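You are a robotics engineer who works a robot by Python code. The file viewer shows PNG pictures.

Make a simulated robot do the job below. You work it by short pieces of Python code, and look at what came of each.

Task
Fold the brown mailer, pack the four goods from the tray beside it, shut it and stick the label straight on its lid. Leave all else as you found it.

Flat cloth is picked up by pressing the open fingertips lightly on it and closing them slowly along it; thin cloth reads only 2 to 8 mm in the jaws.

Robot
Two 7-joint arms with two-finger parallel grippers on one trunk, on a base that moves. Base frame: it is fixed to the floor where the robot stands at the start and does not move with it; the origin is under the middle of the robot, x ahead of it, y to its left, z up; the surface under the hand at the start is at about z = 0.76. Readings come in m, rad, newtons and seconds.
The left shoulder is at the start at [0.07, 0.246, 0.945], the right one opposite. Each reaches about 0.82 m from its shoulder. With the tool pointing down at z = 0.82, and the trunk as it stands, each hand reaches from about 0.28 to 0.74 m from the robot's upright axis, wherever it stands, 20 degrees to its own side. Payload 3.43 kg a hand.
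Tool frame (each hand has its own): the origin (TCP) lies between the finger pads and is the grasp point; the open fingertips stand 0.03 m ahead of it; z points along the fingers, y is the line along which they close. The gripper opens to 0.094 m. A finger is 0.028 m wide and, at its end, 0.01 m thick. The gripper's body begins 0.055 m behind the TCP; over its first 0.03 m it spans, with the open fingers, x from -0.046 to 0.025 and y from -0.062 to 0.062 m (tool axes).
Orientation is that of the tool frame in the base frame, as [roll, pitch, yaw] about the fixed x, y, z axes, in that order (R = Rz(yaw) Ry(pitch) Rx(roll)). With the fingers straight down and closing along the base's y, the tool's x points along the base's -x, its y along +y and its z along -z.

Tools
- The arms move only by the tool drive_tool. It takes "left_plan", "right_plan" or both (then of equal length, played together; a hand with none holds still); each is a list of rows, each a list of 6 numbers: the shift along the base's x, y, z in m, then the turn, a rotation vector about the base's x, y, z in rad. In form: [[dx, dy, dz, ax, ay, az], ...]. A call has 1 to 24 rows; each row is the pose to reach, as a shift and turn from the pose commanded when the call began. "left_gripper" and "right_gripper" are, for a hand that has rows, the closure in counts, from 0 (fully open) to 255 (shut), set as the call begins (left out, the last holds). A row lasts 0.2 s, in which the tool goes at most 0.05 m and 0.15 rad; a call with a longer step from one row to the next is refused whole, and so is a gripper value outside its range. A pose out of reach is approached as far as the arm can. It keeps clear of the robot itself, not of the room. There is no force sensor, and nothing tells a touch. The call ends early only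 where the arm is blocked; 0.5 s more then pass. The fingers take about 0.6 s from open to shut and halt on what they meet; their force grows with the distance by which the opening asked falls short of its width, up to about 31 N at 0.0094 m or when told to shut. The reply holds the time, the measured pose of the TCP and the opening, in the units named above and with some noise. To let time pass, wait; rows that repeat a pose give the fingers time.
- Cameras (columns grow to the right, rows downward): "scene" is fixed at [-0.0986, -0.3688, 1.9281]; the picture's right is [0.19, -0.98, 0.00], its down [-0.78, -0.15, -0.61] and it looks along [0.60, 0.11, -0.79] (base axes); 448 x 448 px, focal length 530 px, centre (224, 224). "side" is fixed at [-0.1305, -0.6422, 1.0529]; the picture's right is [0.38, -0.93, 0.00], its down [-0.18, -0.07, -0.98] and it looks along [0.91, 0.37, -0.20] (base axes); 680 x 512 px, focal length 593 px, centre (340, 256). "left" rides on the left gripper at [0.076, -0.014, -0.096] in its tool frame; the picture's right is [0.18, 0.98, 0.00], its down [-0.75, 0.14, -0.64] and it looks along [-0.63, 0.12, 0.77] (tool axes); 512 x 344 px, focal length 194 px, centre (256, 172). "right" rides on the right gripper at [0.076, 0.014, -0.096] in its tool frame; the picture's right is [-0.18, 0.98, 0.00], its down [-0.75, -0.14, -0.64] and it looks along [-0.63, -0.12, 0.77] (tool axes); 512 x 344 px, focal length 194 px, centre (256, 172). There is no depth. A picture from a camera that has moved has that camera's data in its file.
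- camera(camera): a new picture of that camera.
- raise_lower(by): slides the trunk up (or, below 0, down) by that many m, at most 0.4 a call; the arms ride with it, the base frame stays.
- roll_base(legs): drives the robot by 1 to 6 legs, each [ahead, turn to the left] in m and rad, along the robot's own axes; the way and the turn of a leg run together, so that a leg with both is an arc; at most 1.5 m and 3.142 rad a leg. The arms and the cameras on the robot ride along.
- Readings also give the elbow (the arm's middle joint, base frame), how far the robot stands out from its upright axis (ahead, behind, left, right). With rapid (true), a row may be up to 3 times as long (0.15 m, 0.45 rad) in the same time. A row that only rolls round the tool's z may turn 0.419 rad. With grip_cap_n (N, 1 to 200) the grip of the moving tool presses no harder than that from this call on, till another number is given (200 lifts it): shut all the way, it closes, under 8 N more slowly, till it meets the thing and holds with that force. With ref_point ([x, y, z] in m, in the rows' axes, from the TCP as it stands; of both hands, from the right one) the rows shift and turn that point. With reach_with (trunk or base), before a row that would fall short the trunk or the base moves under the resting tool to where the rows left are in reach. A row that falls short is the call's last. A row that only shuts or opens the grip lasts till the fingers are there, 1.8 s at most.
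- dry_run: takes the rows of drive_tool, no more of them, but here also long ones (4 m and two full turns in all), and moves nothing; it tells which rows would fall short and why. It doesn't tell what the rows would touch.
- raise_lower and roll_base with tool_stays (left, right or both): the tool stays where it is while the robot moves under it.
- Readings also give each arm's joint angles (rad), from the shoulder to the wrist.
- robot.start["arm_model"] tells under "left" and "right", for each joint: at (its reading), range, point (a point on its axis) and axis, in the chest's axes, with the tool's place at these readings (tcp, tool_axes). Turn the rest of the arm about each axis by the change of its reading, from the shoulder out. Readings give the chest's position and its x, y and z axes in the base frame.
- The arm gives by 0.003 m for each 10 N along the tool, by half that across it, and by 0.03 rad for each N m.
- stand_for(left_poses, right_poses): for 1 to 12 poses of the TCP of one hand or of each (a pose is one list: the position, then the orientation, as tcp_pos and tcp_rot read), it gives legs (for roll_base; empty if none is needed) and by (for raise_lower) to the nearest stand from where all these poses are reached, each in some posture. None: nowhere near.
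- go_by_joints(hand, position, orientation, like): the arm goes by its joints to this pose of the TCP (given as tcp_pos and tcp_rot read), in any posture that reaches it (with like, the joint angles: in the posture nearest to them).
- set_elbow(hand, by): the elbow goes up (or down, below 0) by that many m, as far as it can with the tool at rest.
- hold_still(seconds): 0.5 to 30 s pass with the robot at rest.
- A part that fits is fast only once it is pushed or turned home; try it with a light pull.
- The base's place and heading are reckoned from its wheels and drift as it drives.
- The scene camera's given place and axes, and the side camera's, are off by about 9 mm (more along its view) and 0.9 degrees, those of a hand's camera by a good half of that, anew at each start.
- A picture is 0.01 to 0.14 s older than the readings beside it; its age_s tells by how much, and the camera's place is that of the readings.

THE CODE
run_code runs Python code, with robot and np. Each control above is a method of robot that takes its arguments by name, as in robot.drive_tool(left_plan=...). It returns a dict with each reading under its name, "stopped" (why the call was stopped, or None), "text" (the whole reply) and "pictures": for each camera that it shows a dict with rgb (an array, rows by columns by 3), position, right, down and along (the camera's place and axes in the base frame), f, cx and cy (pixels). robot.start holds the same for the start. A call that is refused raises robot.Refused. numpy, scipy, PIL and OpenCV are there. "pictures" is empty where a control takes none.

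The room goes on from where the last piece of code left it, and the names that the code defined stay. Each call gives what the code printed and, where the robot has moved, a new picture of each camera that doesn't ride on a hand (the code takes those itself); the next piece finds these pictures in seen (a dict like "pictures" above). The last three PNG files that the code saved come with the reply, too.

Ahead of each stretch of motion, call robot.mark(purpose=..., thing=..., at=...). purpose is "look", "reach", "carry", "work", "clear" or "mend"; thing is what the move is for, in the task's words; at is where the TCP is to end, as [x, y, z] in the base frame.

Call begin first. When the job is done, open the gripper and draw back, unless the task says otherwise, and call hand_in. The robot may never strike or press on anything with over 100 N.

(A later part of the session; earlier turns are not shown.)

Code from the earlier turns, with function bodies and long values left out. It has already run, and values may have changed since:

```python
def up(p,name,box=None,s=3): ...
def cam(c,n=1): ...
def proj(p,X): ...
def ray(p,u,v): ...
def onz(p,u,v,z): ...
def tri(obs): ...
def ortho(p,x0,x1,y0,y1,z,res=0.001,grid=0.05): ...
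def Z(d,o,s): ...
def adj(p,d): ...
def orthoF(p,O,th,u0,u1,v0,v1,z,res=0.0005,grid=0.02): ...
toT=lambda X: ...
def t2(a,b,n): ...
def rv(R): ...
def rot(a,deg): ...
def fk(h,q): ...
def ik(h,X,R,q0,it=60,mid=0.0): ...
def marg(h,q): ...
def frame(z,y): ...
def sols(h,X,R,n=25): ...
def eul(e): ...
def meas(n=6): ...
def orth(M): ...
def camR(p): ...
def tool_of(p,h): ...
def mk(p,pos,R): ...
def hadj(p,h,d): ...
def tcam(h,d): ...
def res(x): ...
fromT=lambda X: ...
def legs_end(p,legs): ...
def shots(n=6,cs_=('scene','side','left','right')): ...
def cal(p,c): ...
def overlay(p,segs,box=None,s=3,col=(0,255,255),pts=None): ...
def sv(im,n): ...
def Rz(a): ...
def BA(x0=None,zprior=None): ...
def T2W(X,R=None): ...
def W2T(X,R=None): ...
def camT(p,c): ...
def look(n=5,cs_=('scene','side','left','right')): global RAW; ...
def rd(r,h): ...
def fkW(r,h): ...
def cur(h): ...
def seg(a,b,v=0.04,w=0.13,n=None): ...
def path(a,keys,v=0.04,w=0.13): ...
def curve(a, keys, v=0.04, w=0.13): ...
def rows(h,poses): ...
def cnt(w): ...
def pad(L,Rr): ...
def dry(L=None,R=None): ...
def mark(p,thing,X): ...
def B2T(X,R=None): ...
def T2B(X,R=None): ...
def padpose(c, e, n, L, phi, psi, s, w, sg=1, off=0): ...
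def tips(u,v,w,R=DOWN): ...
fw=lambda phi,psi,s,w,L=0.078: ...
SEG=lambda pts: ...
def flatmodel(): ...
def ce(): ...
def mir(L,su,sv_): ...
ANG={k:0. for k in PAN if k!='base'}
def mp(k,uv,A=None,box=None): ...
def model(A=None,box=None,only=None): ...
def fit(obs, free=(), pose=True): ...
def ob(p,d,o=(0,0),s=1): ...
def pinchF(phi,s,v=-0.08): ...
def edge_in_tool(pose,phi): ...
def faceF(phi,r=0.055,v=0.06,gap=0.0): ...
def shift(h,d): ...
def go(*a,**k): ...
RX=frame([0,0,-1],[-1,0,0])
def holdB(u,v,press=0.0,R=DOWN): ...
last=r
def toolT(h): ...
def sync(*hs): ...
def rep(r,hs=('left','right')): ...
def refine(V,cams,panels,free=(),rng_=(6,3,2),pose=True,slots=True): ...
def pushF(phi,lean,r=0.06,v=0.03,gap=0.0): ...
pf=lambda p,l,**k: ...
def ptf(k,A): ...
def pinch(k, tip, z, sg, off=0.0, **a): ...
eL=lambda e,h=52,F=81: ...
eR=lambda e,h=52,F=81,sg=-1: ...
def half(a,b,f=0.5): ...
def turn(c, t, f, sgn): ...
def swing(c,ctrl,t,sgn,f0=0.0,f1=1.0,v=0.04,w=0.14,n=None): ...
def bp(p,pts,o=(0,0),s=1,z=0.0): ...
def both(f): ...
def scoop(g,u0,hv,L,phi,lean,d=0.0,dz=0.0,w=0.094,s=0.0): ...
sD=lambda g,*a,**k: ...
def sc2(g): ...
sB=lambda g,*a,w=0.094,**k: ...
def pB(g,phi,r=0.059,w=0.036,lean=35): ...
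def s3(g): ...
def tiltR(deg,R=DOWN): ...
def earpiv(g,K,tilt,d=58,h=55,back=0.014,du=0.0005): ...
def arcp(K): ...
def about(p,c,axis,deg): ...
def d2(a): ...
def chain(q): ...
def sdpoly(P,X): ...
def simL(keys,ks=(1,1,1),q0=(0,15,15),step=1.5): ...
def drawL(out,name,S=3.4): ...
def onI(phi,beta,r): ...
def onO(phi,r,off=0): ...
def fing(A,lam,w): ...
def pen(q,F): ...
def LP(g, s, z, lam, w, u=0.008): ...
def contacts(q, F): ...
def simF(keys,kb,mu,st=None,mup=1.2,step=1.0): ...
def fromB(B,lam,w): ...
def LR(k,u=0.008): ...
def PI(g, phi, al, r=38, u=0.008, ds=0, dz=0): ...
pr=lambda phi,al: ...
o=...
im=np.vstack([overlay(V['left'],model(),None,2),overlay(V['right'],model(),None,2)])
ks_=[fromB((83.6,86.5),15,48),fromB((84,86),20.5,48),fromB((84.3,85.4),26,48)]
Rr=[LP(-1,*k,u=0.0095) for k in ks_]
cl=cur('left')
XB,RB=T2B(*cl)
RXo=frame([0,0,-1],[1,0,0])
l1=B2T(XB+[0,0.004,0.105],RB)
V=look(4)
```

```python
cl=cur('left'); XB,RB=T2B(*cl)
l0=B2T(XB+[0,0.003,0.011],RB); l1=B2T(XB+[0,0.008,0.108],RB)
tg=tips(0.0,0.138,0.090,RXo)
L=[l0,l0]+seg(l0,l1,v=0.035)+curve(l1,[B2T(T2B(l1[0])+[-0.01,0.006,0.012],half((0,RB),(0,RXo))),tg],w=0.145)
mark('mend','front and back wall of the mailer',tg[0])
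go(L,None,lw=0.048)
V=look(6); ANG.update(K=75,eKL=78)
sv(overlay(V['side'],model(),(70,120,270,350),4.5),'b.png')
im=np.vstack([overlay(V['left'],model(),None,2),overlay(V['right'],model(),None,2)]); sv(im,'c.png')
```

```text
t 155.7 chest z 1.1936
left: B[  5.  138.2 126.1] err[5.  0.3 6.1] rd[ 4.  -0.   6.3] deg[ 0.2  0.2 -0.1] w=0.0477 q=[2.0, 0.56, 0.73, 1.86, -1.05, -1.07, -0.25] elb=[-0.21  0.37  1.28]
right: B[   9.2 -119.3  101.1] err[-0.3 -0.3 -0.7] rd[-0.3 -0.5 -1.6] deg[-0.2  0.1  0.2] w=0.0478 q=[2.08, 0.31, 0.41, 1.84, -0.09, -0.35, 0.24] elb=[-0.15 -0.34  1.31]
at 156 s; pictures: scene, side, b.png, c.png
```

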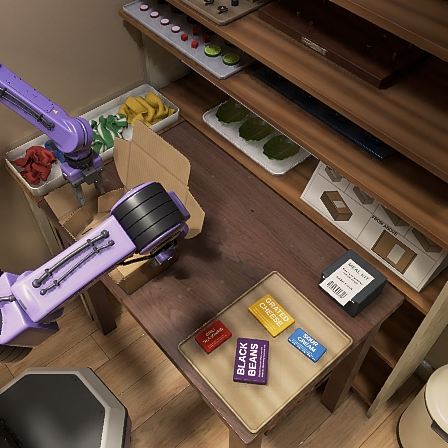

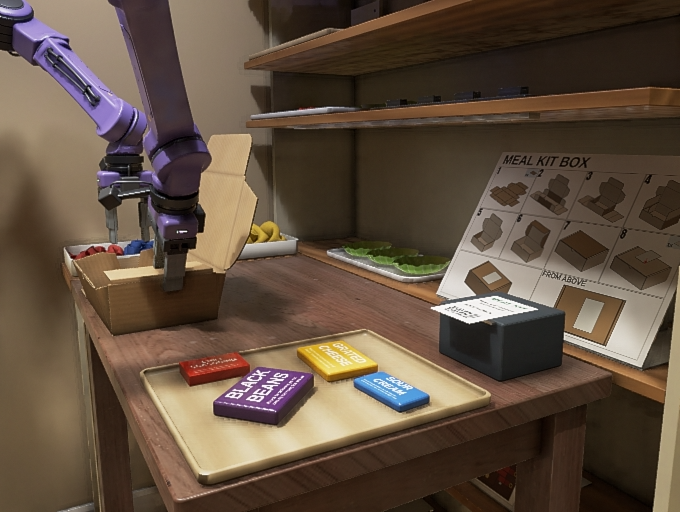

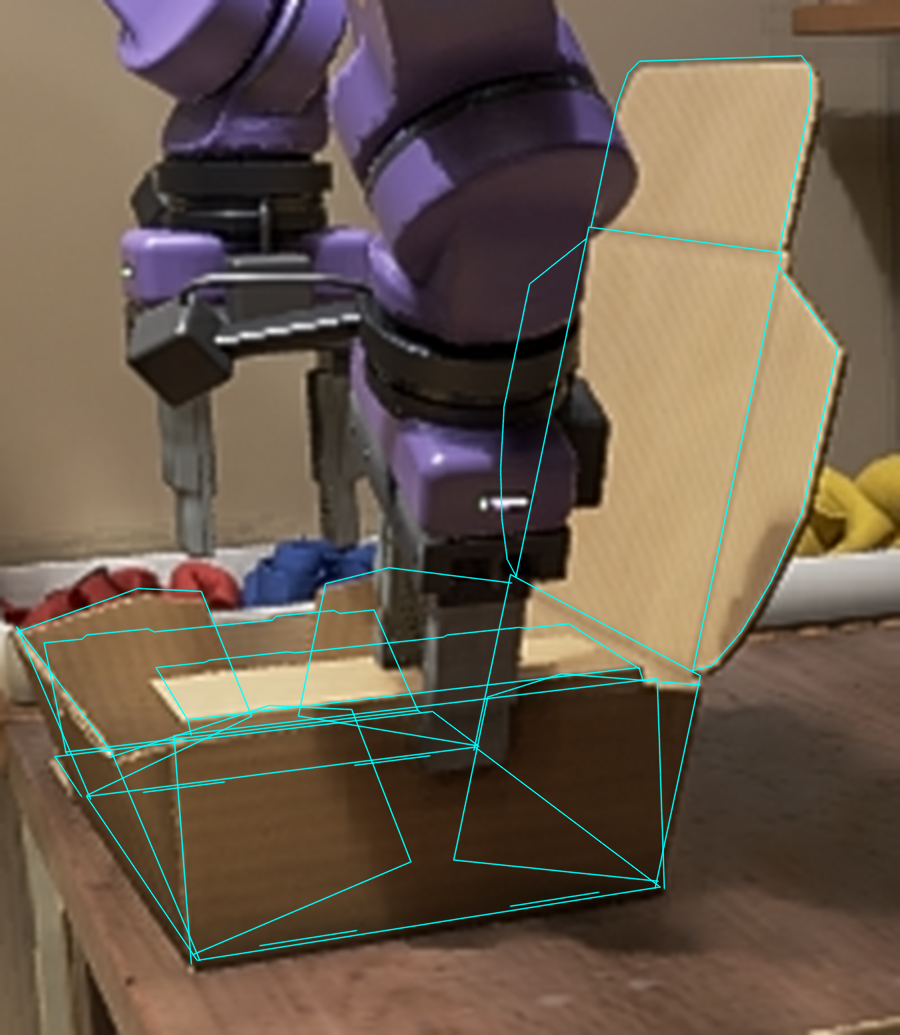

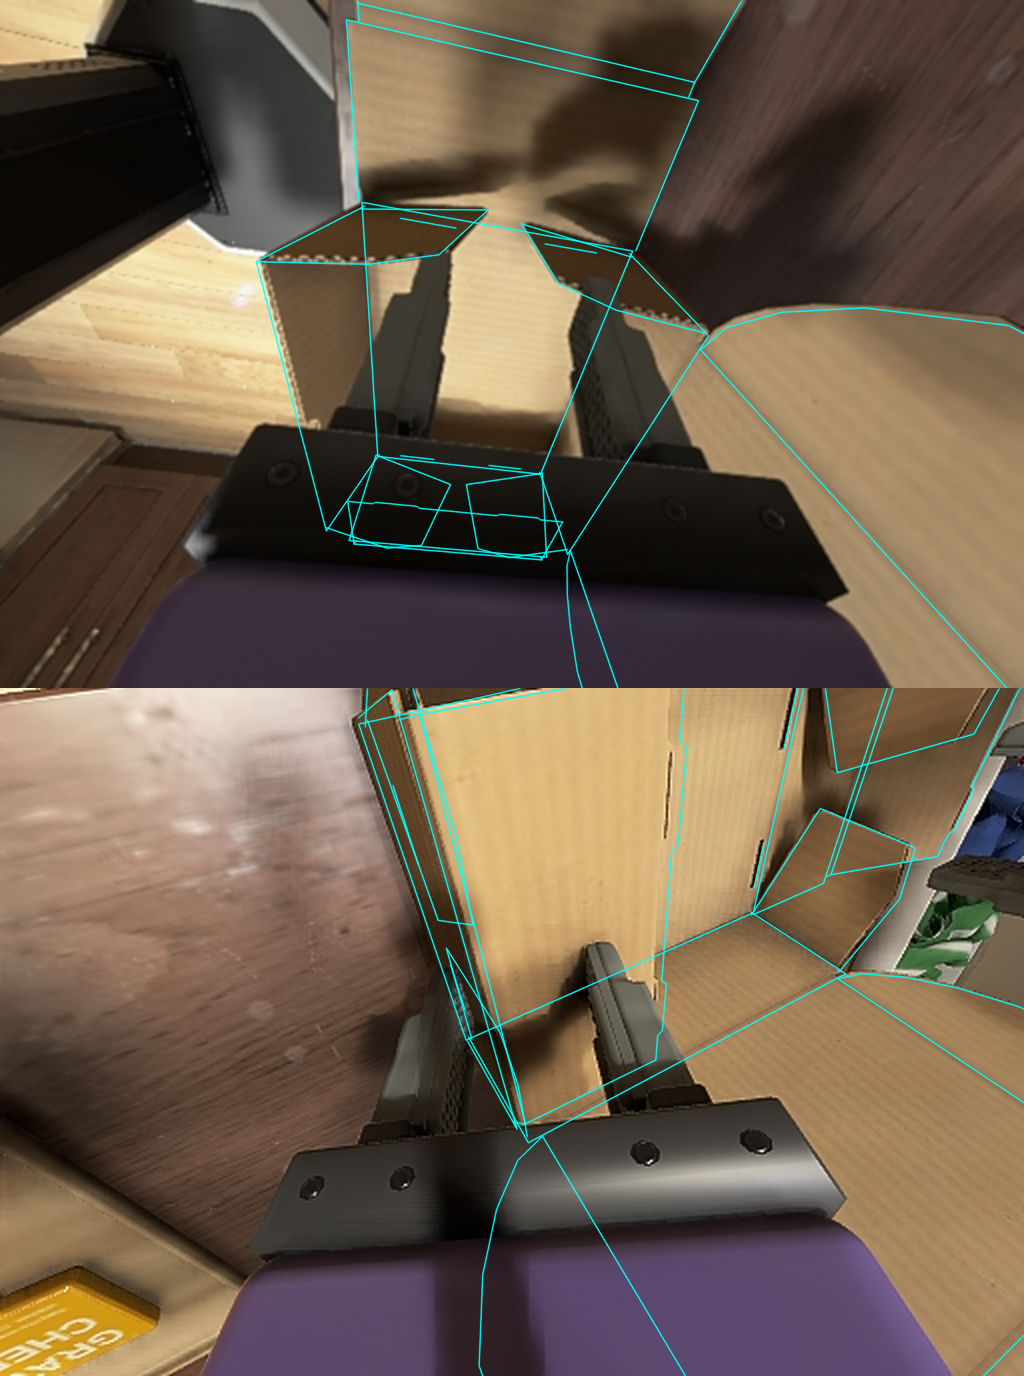

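```python
sync('left')
tp=lambda z,u=0.0,v=0.138: tips(u,v,z/1000,RXo)
mark('work','front and back wall of the mailer',tp(64)[0])
go([tp(86),tp(80),tp(76),tp(72)],None)
V=look(4)
sv(overlay(V['side'],model(),(70,120,270,350),4.5),'b.png')
sv(overlay(V['left'],model(),(100,60,400,240),3.5),'c.png')
```

```text
t 156.8 chest z 1.1937
left: B[ -0.9 137.7 107.7] err[-0.9 -0.4  5.7] rd[-0.9 -1.9  6. ] deg[-0.1 -0.5  0.5] w=0.047 q=[1.96, 0.55, 0.72, 1.87, -1.12, -1.02, -0.22] elb=[-0.2   0.37  1.27]
right: B[   8.6 -119.3  100.8] err[-0.9 -0.3 -1. ] rd[-0.1 -1.1 -2.6] deg[-0.2  0.1  0.2] w=0.0481 q=[2.08, 0.3, 0.41, 1.84, -0.08, -0.35, 0.24] elb=[-0.15 -0.34  1.31]
at 157 s; pictures: scene, side, b.png, c.png
```

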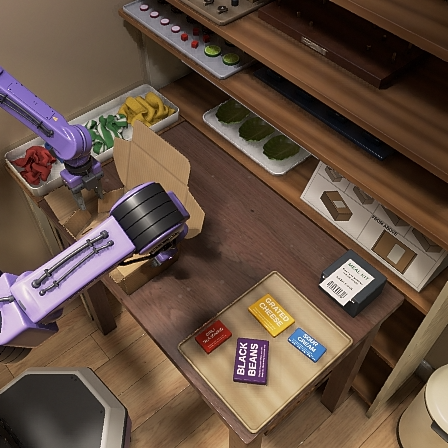

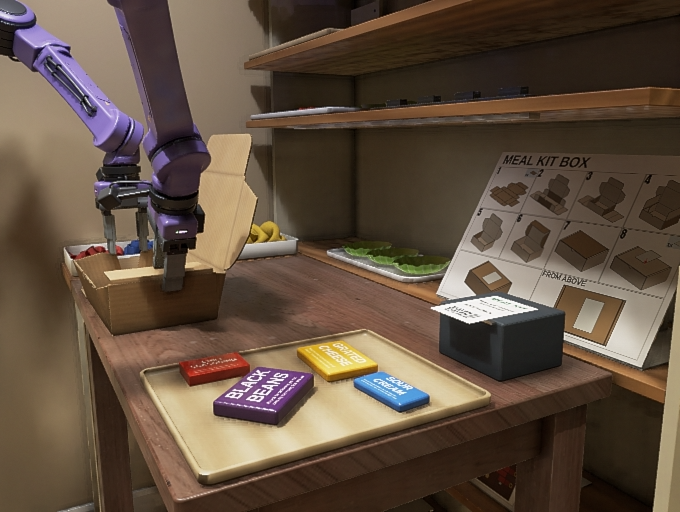

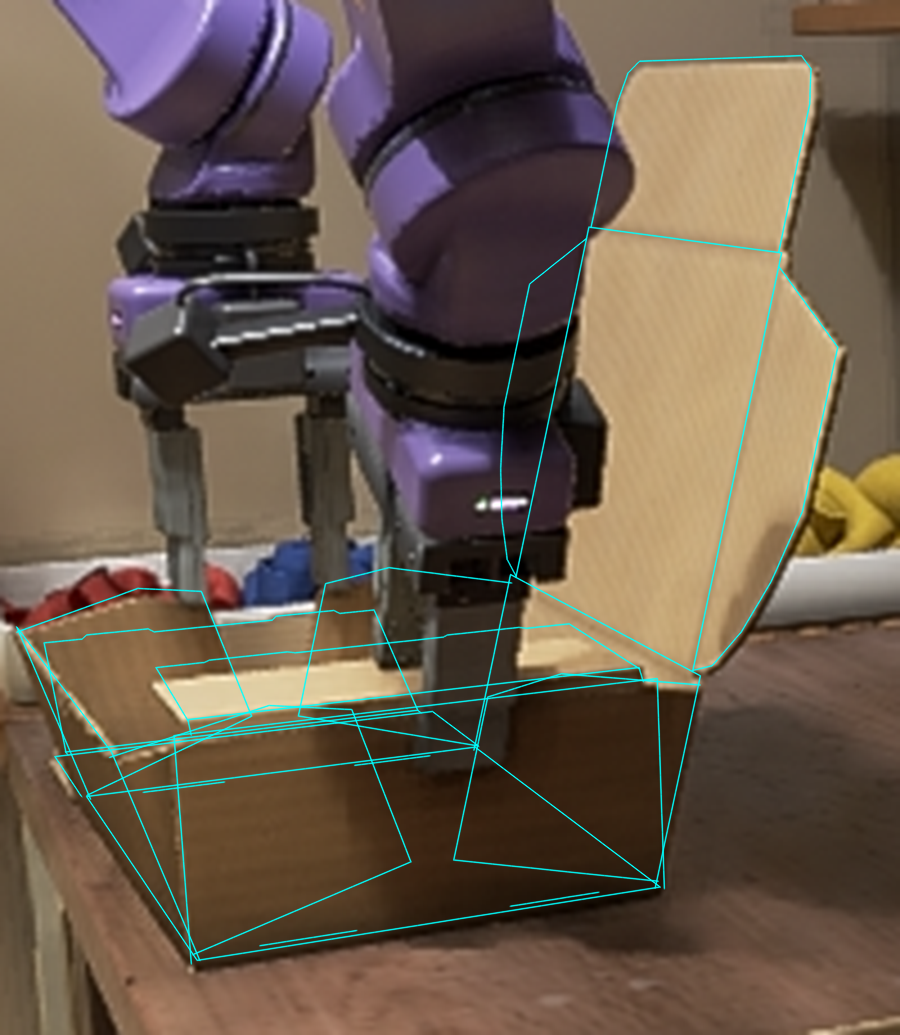

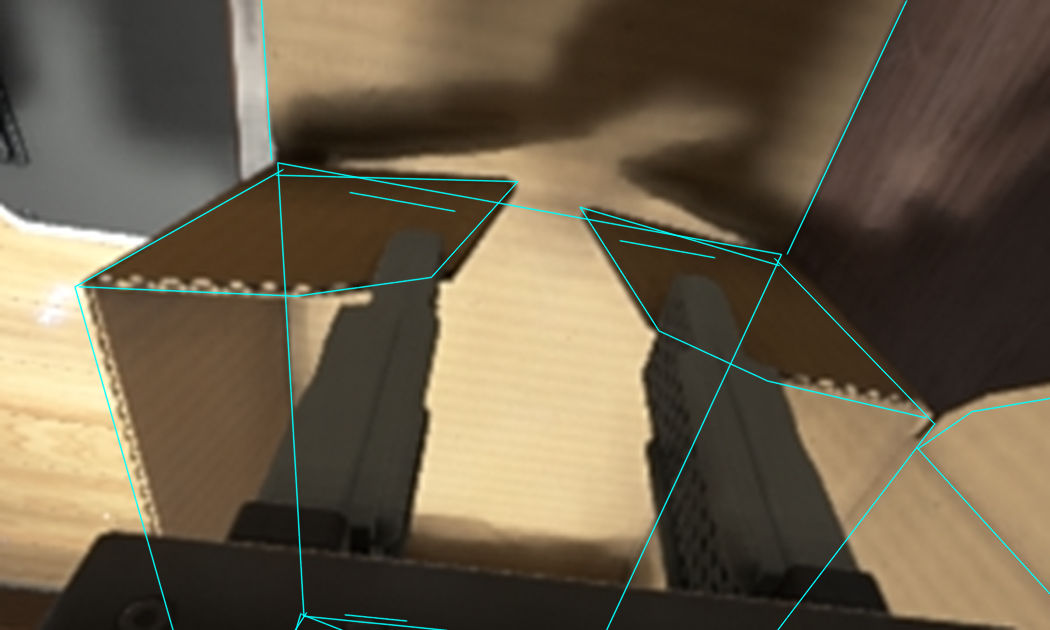

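```python
go([tp(70,0.0005),tp(67,0.0005),tp(65,0.0005)],None,lw=0.030)
go([tp(63,0.0005),tp(61.5,0.0005)],None,lw=0.013)
V=look(5); ANG.update(K=87,F=87)
sv(overlay(V['side'],model(),(70,120,270,350),4.5),'b.png')
sv(overlay(V['left'],model(),(100,60,400,240),3.5),'c.png')
sv(overlay(V['right'],model(),None,2),'a.png')
```

```text
t 157.6 chest z 1.1936
left: B[ -2.2 138.4 102.8] err[-2.7  0.4  7.8] rd[-1.8 -0.7  9.4] deg[-0.1 -0.9  0.6] w=0.0289 q=[1.95, 0.55, 0.71, 1.87, -1.14, -1.0, -0.21] elb=[-0.2   0.37  1.27]
right: B[   8.7 -118.1   99.5] err[-0.8  0.9 -2.3] rd[-2.1 -1.5 -2.4] deg[-0.1  0.1  0.3] w=0.0479 q=[2.08, 0.3, 0.41, 1.84, -0.08, -0.35, 0.24] elb=[-0.15 -0.34  1.31]
t 158.3 chest z 1.1929
left: B[ -2.4 139.   93.4] err[-3.   0.9  1.9] rd[-1.7 -1.2  4.3] deg[-0.1 -0.3  0.1] w=0.0121 q=[1.93, 0.54, 0.71, 1.85, -1.14, -1.0, -0.22] elb=[-0.2   0.37  1.26]
right: B[   8.5 -118.1  100.7] err[-1.   0.9 -1.1] rd[-1.9 -1.  -2.1] deg[-0.1  0.3  0.4] w=0.0482 q=[2.08, 0.3, 0.41, 1.84, -0.08, -0.35, 0.24] elb=[-0.15 -0.34  1.31]
at 158 s; pictures: scene, side, b.png, c.png, a.png
```

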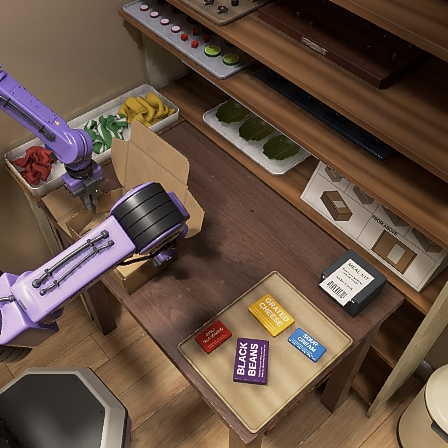

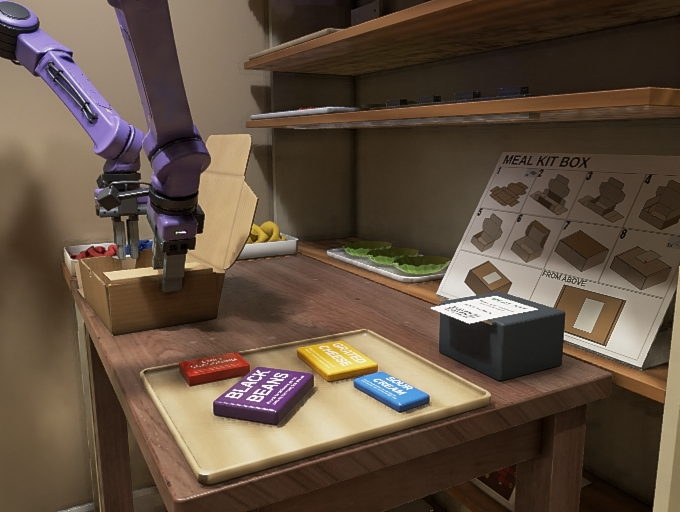

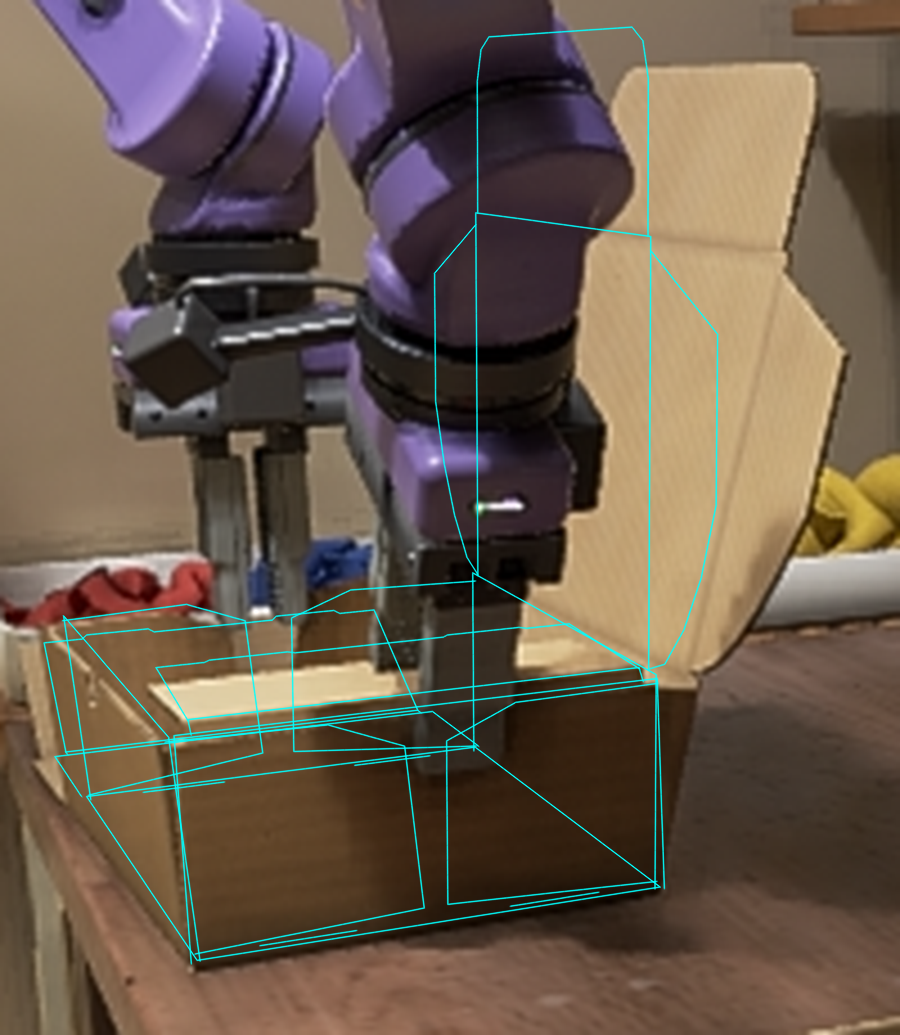

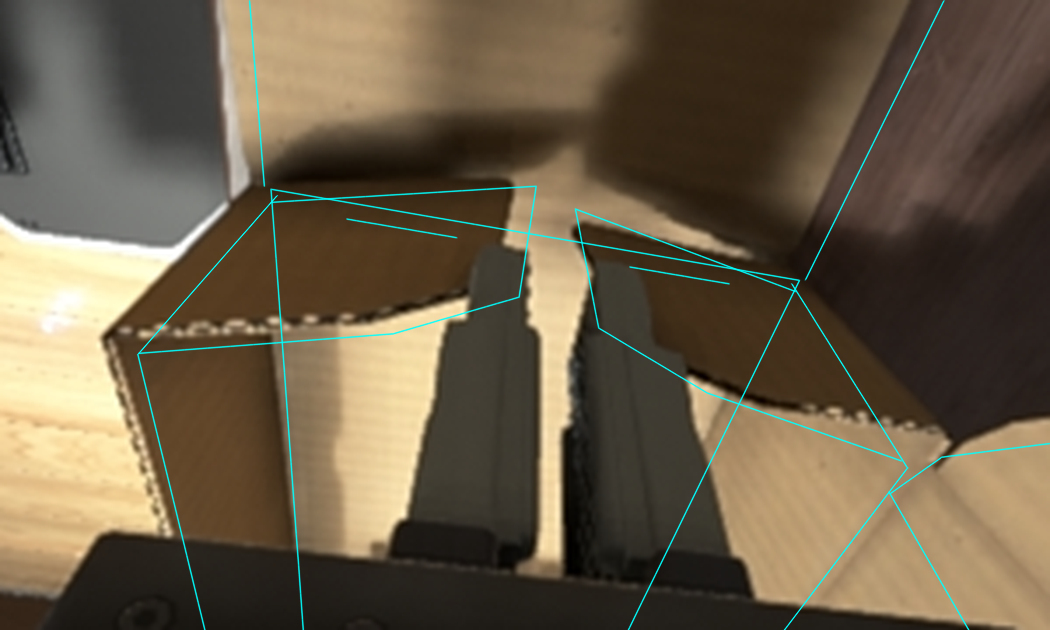

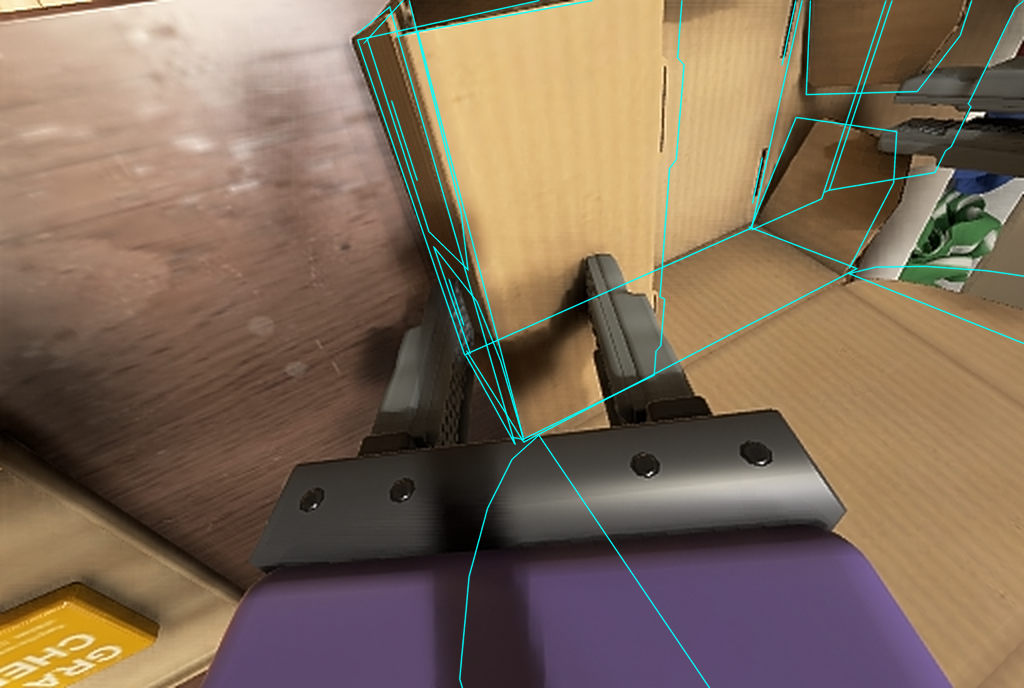

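```python
go([tp(74,0.0),tp(86,0.0)],None)
V=look(6); ANG.update(K=74.5,F=81)
sv(overlay(V['side'],model(),(70,120,270,350),4.5),'b.png')
sv(overlay(V['left'],model(),(100,0,400,240),3.5),'c.png')
up(V['left'],'a.png',(100,0,400,240),3.5)
```

```text
t 159.2 chest z 1.193
left: B[ -2.2 136.7 117.1] err[-2.2 -1.4  1.1] rd[-1.1 -2.1  1.7] deg[-0.1 -0.2  0. ] w=0.0126 q=[1.99, 0.55, 0.71, 1.88, -1.09, -1.03, -0.23] elb=[-0.21  0.37  1.28]
right: B[   9.  -118.1  100.5] err[-0.5  0.9 -1.3] rd[-1.7  0.2 -1.5] deg[-0.1  0.3  0.4] w=0.0478 q=[2.08, 0.3, 0.41, 1.84, -0.08, -0.35, 0.24] elb=[-0.15 -0.34  1.31]
at 159 s; pictures: scene, side, b.png, c.png, a.png
```

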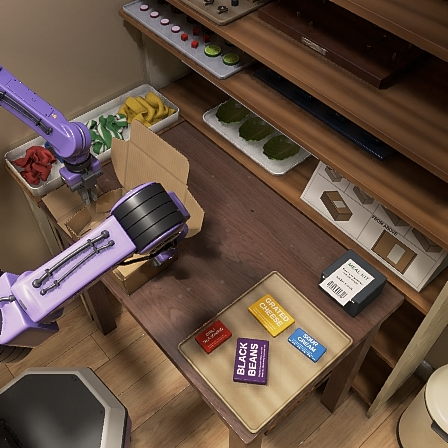

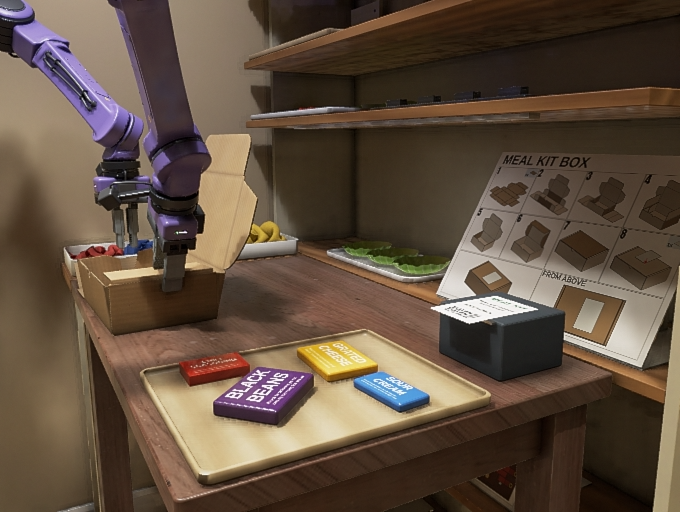

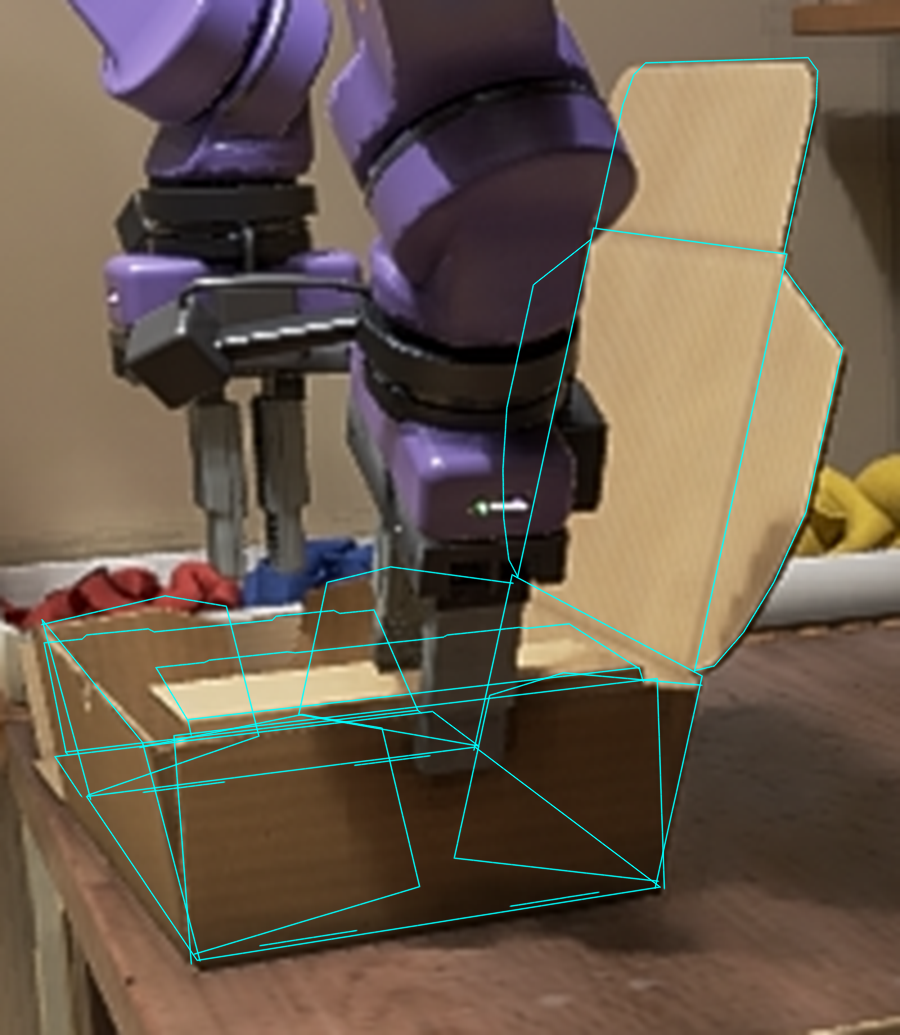

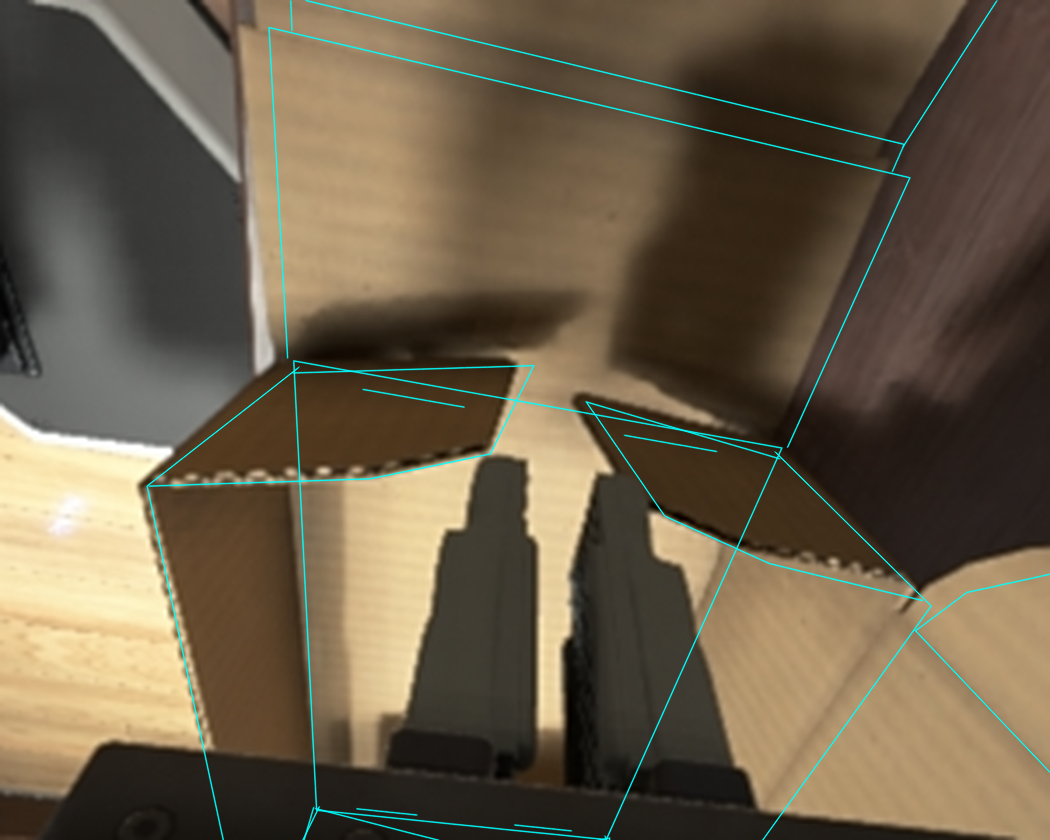

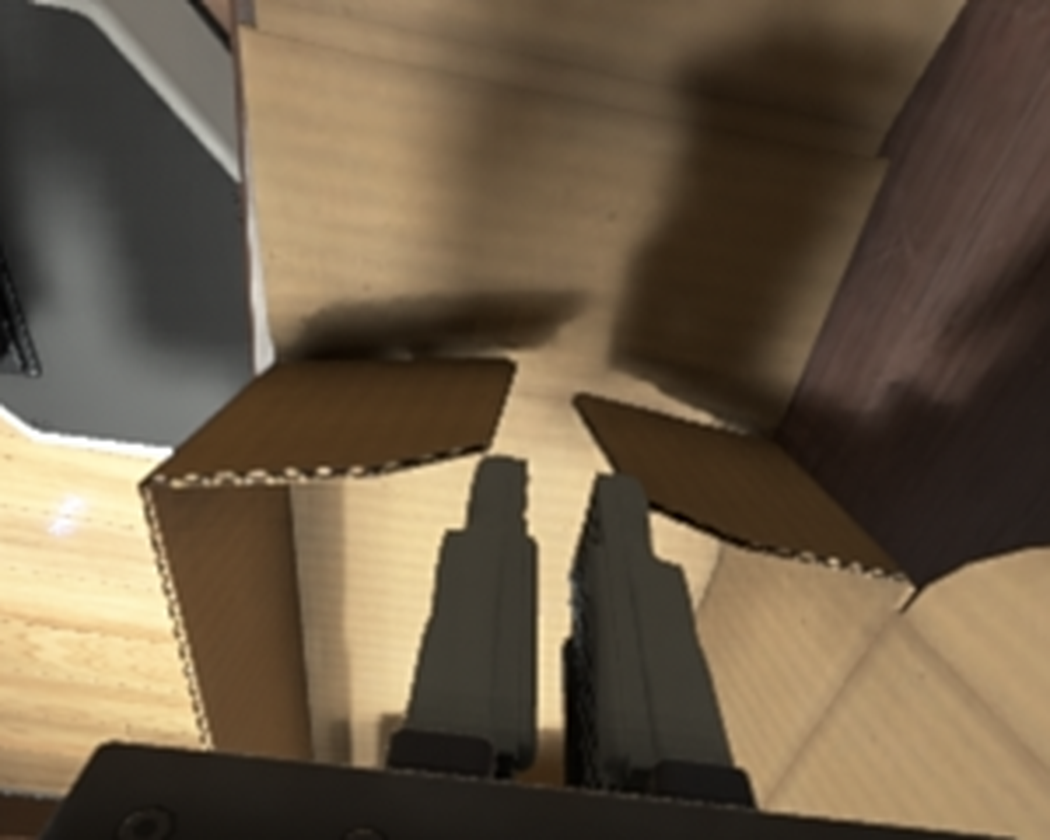

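```python
o=ob(V['left'],{('oL',(-82.3,204)):(238,27),('oL',(82.3,204)):(890,157),('oL',(82.3,124.5)):(781,440)},(100,0),3.5)+ob(V['side'],{('oR',(-82.3,-124.5)):(193,963),('oR',(82.3,-124.5)):(663,890)},(70,120),4.5)
fit(o)
o=ob(V['left'],{('F',(-158.7,121.8)):(146,483),('eFL',(-83,198.4)):(514,362),('eFL',(-141.8,198.4)):(487,446),('eKL',(83,198.4)):(574,398),('K',(160.5,121.8)):(916,585)},(100,0),3.5)
fit(o,free=['F','K','eFL','eKL'],pose=False)
def chp(k,x,A):   # point x mm up the chamfer of a left ear
    sg=1 if k=='eKL' else -1
    return T2B(mp(k,[(sg*(141.8+0.437*x),198.4-0.9*x)],A)[0])*1000
for th in (ANG['K'],79,84,88): print(th,chp('eKL',13,{**ANG,'K':th}).round(1),chp('eFL',13,{**ANG,'F':th}).round(1))
sv(overlay(V['left'],model(),(100,0,400,240),3.5),'c.png')
rep(last)
```

```text
BOX [-0.0478  0.0192] 2.68 {} res [0.2, -0.3, 0.2, 0.6, -1.4, -0.9, 0.3, 0.2, 0.1, -0.9]
BOX [-0.0478  0.0192] 2.68 {'F': np.float64(84.4), 'K': np.float64(74.9), 'eFL': np.float64(75.6), 'eKL': np.float64(78.7)} res [-0.2, 2.4, 1.4, -0.8, -0.1, 0.5, -2.0, -0.4, 0.5, 2.4]
74.92557791404946 [ 36.2 133.3  80. ] [-36.9 136.8  79.9]
79 [ 30.6 133.3  76.7] [-31.3 136.8  76.6]
84 [ 24.  133.3  72. ] [-24.7 136.8  72. ]
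88 [ 19.  133.3  67.9] [-19.7 136.8  67.9]
left: B[  3.1 135.7 117.1] err[-2.2 -1.4  1.1] rd[-1.1 -2.1  1.7] deg[-0.1 -0.2  0. ] w=0.0126 q=[1.99, 0.55, 0.71, 1.88, -1.09, -1.03, -0.23] elb=[-0.21  0.37  1.28]
right: B[   8.2 -119.2  100.5] err[-0.5  0.9 -1.3] rd[-1.7  0.2 -1.5] deg[-0.1  0.3  0.4] w=0.0478 q=[2.08, 0.3, 0.41, 1.84, -0.08, -0.35, 0.24] elb=[-0.15 -0.34  1.31]
at 159 s; pictures: c.png
```

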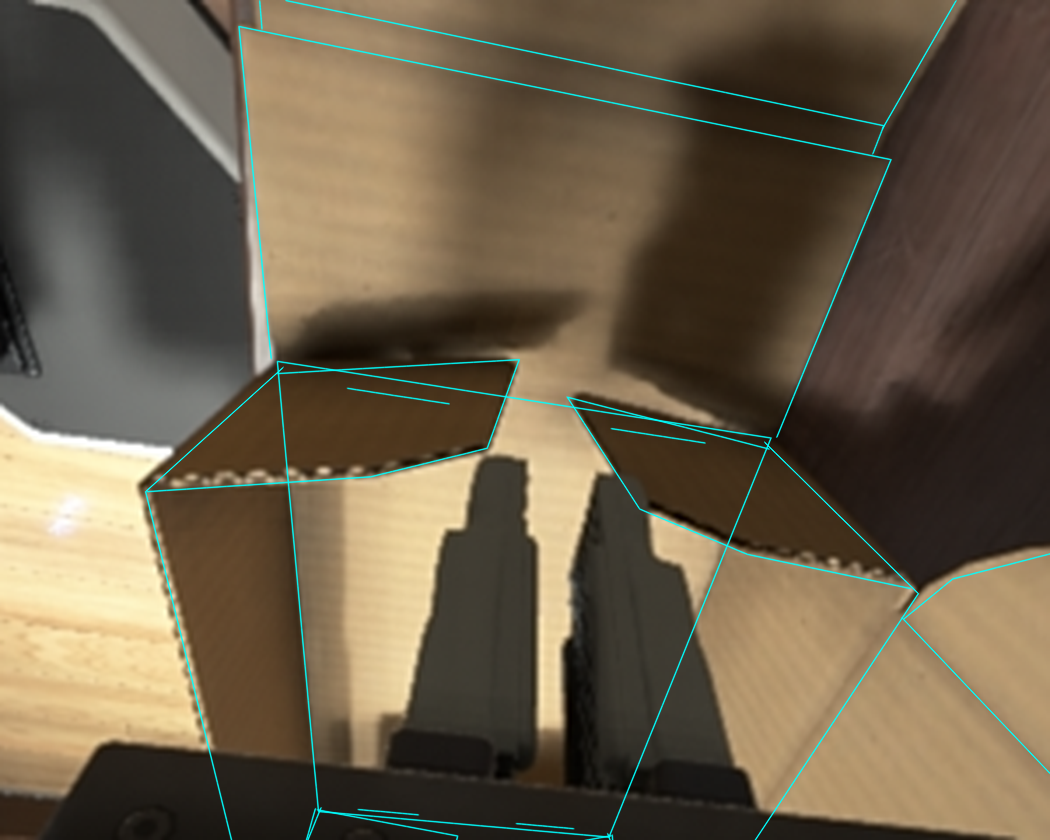

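```python
L=[tp(z,u/1000,0.1365) for u,z in ((21,85),(21.5,79),(21,75.5),(17.5,73),(14,70.5),(10.5,68),(7,65.5),(3.5,63.3))]
go(L,None,lw=0.027)
V=look(6); ANG.update(K=87.5,F=87.5)
sv(overlay(V['side'],model(),(70,120,270,350),4.5),'b.png')
sv(overlay(V['left'],model(),(100,0,400,240),3.5),'c.png')
sv(overlay(V['right'],model(),None,2),'a.png')
```

```text
t 161.4 chest z 1.1939
left: B[  3.7 138.2  99. ] err[0.1 1.7 5.7] rd[-0.1 -1.1  5.6] deg[-0.1 -0.7  0.4] w=0.0259 q=[1.94, 0.54, 0.7, 1.86, -1.15, -0.98, -0.19] elb=[-0.2   0.37  1.27]
right: B[   7.4 -118.9  100.3] err[-1.3  1.2 -1.5] rd[-0.6 -0.9 -1.7] deg[-0.2  0.3  0.3] w=0.0477 q=[2.08, 0.3, 0.41, 1.84, -0.08, -0.35, 0.24] elb=[-0.15 -0.33  1.31]
at 161 s; pictures: scene, side, b.png, c.png, a.png
```

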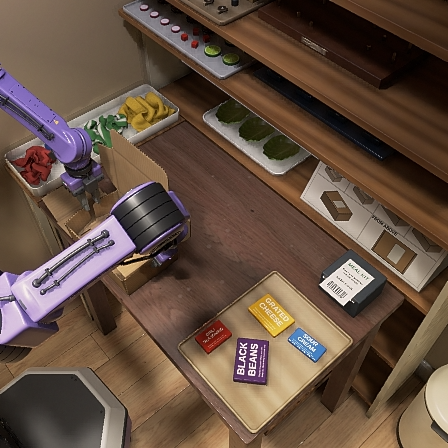

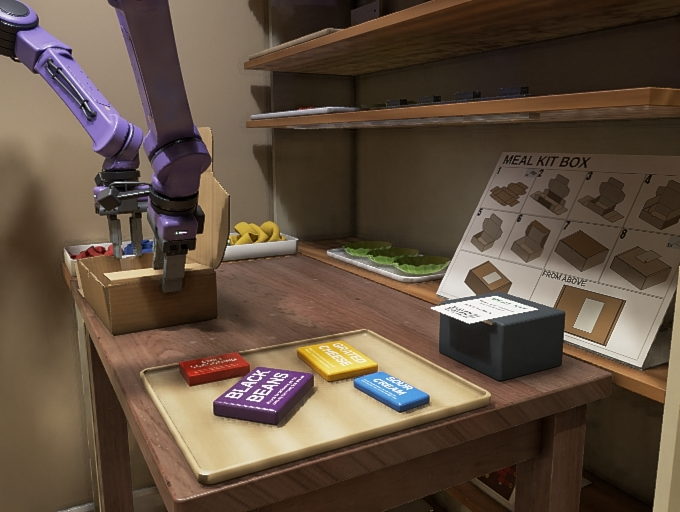

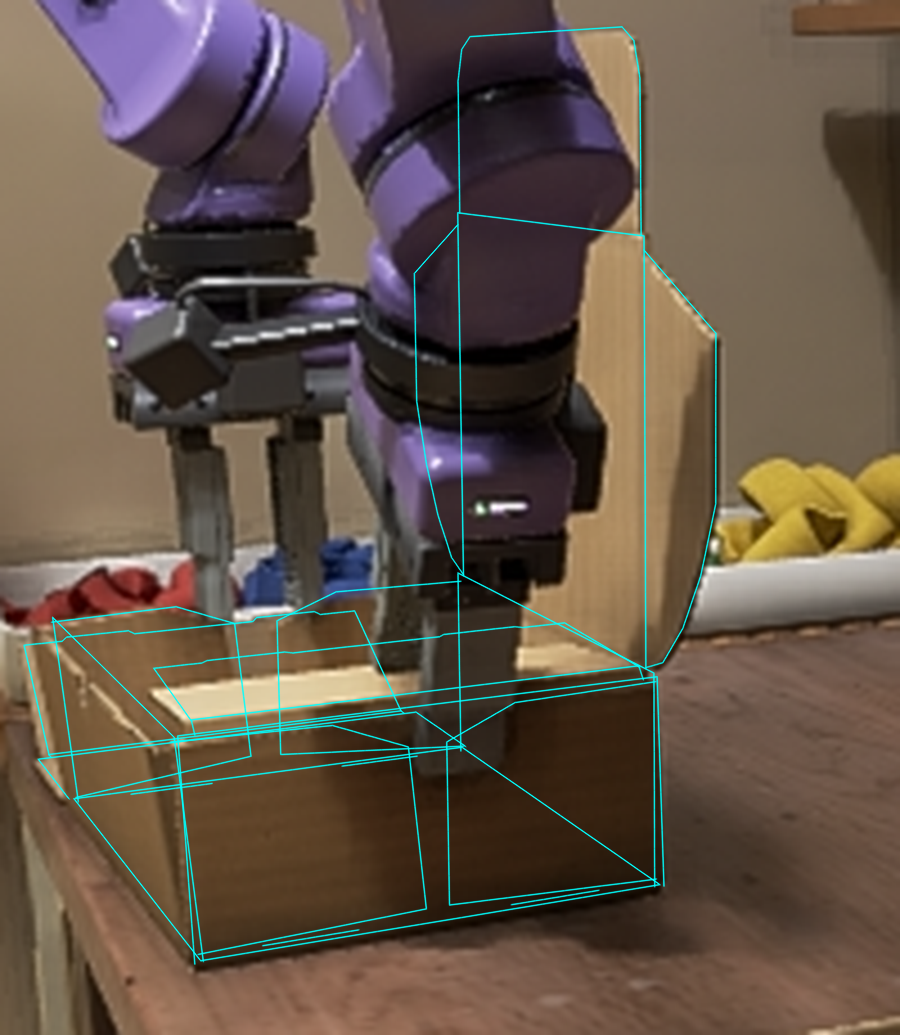

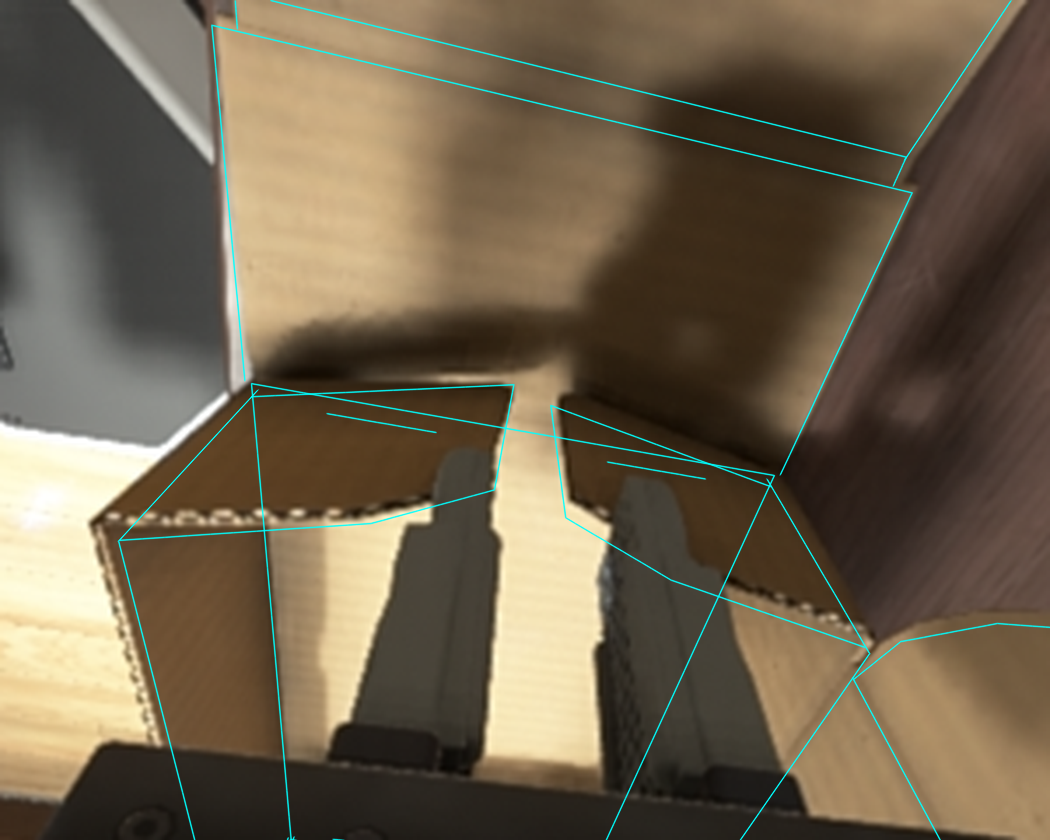

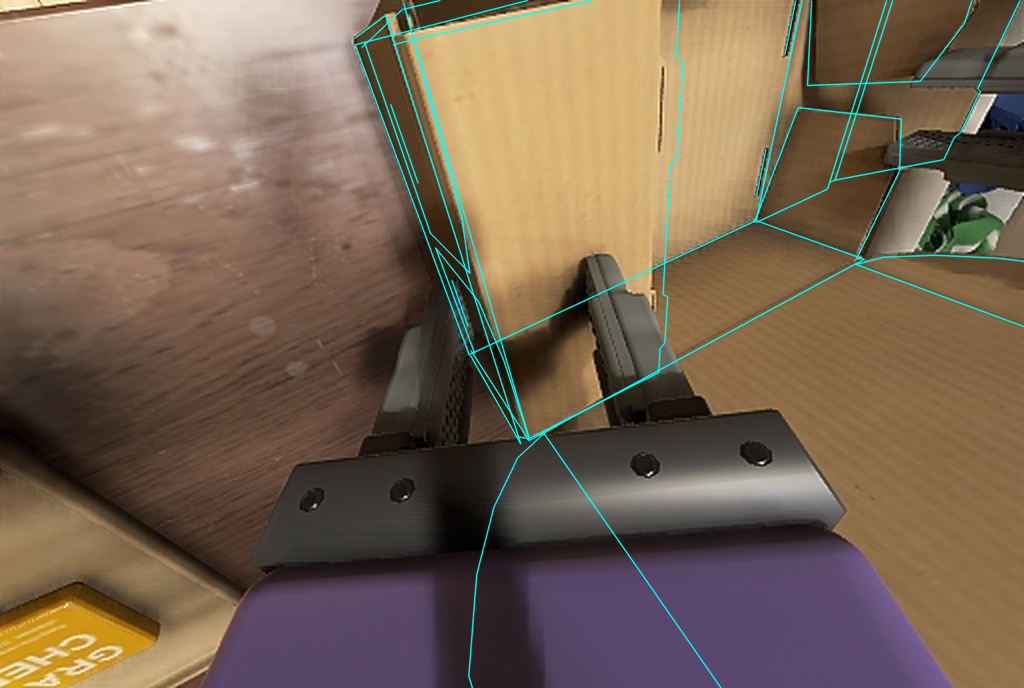

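```python
ks_=[(127.7,64,21,48),(127.5,63,16,48),(127.3,62,12,48)]
mark('work','right side wall of the mailer',LP(-1,126,22,0,8)[0])
go(None,[LP(-1,*k,u=0.008) for k in ks_])
V=look(4); ANG.update(F=84.3,K=87.3,oR=89.5,bR=55,iR=52)
sv(overlay(V['side'],model(),(70,220,250,350),6),'b.png')
sv(overlay(V['right'],model(),None,2),'a.png')
```

```text
t 163.3 chest z 1.1939
left: B[  3.6 138.7  98.8] err[0.  2.2 5.5] rd[-0.3 -0.5  5.5] deg[-0.1 -0.6  0.4] w=0.0256 q=[1.94, 0.53, 0.7, 1.86, -1.14, -0.98, -0.19] elb=[-0.2   0.37  1.27]
right: B[   6.4 -110.2   93.2] err[-1.6 -0.2 -3.2] rd[-0.1  0.6 -2.2] deg[-0.3  0.2  0. ] w=0.0479 q=[2.16, -0.04, 0.32, 1.8, -0.03, -0.4, 0.44] elb=[-0.16 -0.24  1.34]
at 163 s; pictures: scene, side, b.png, a.png
```

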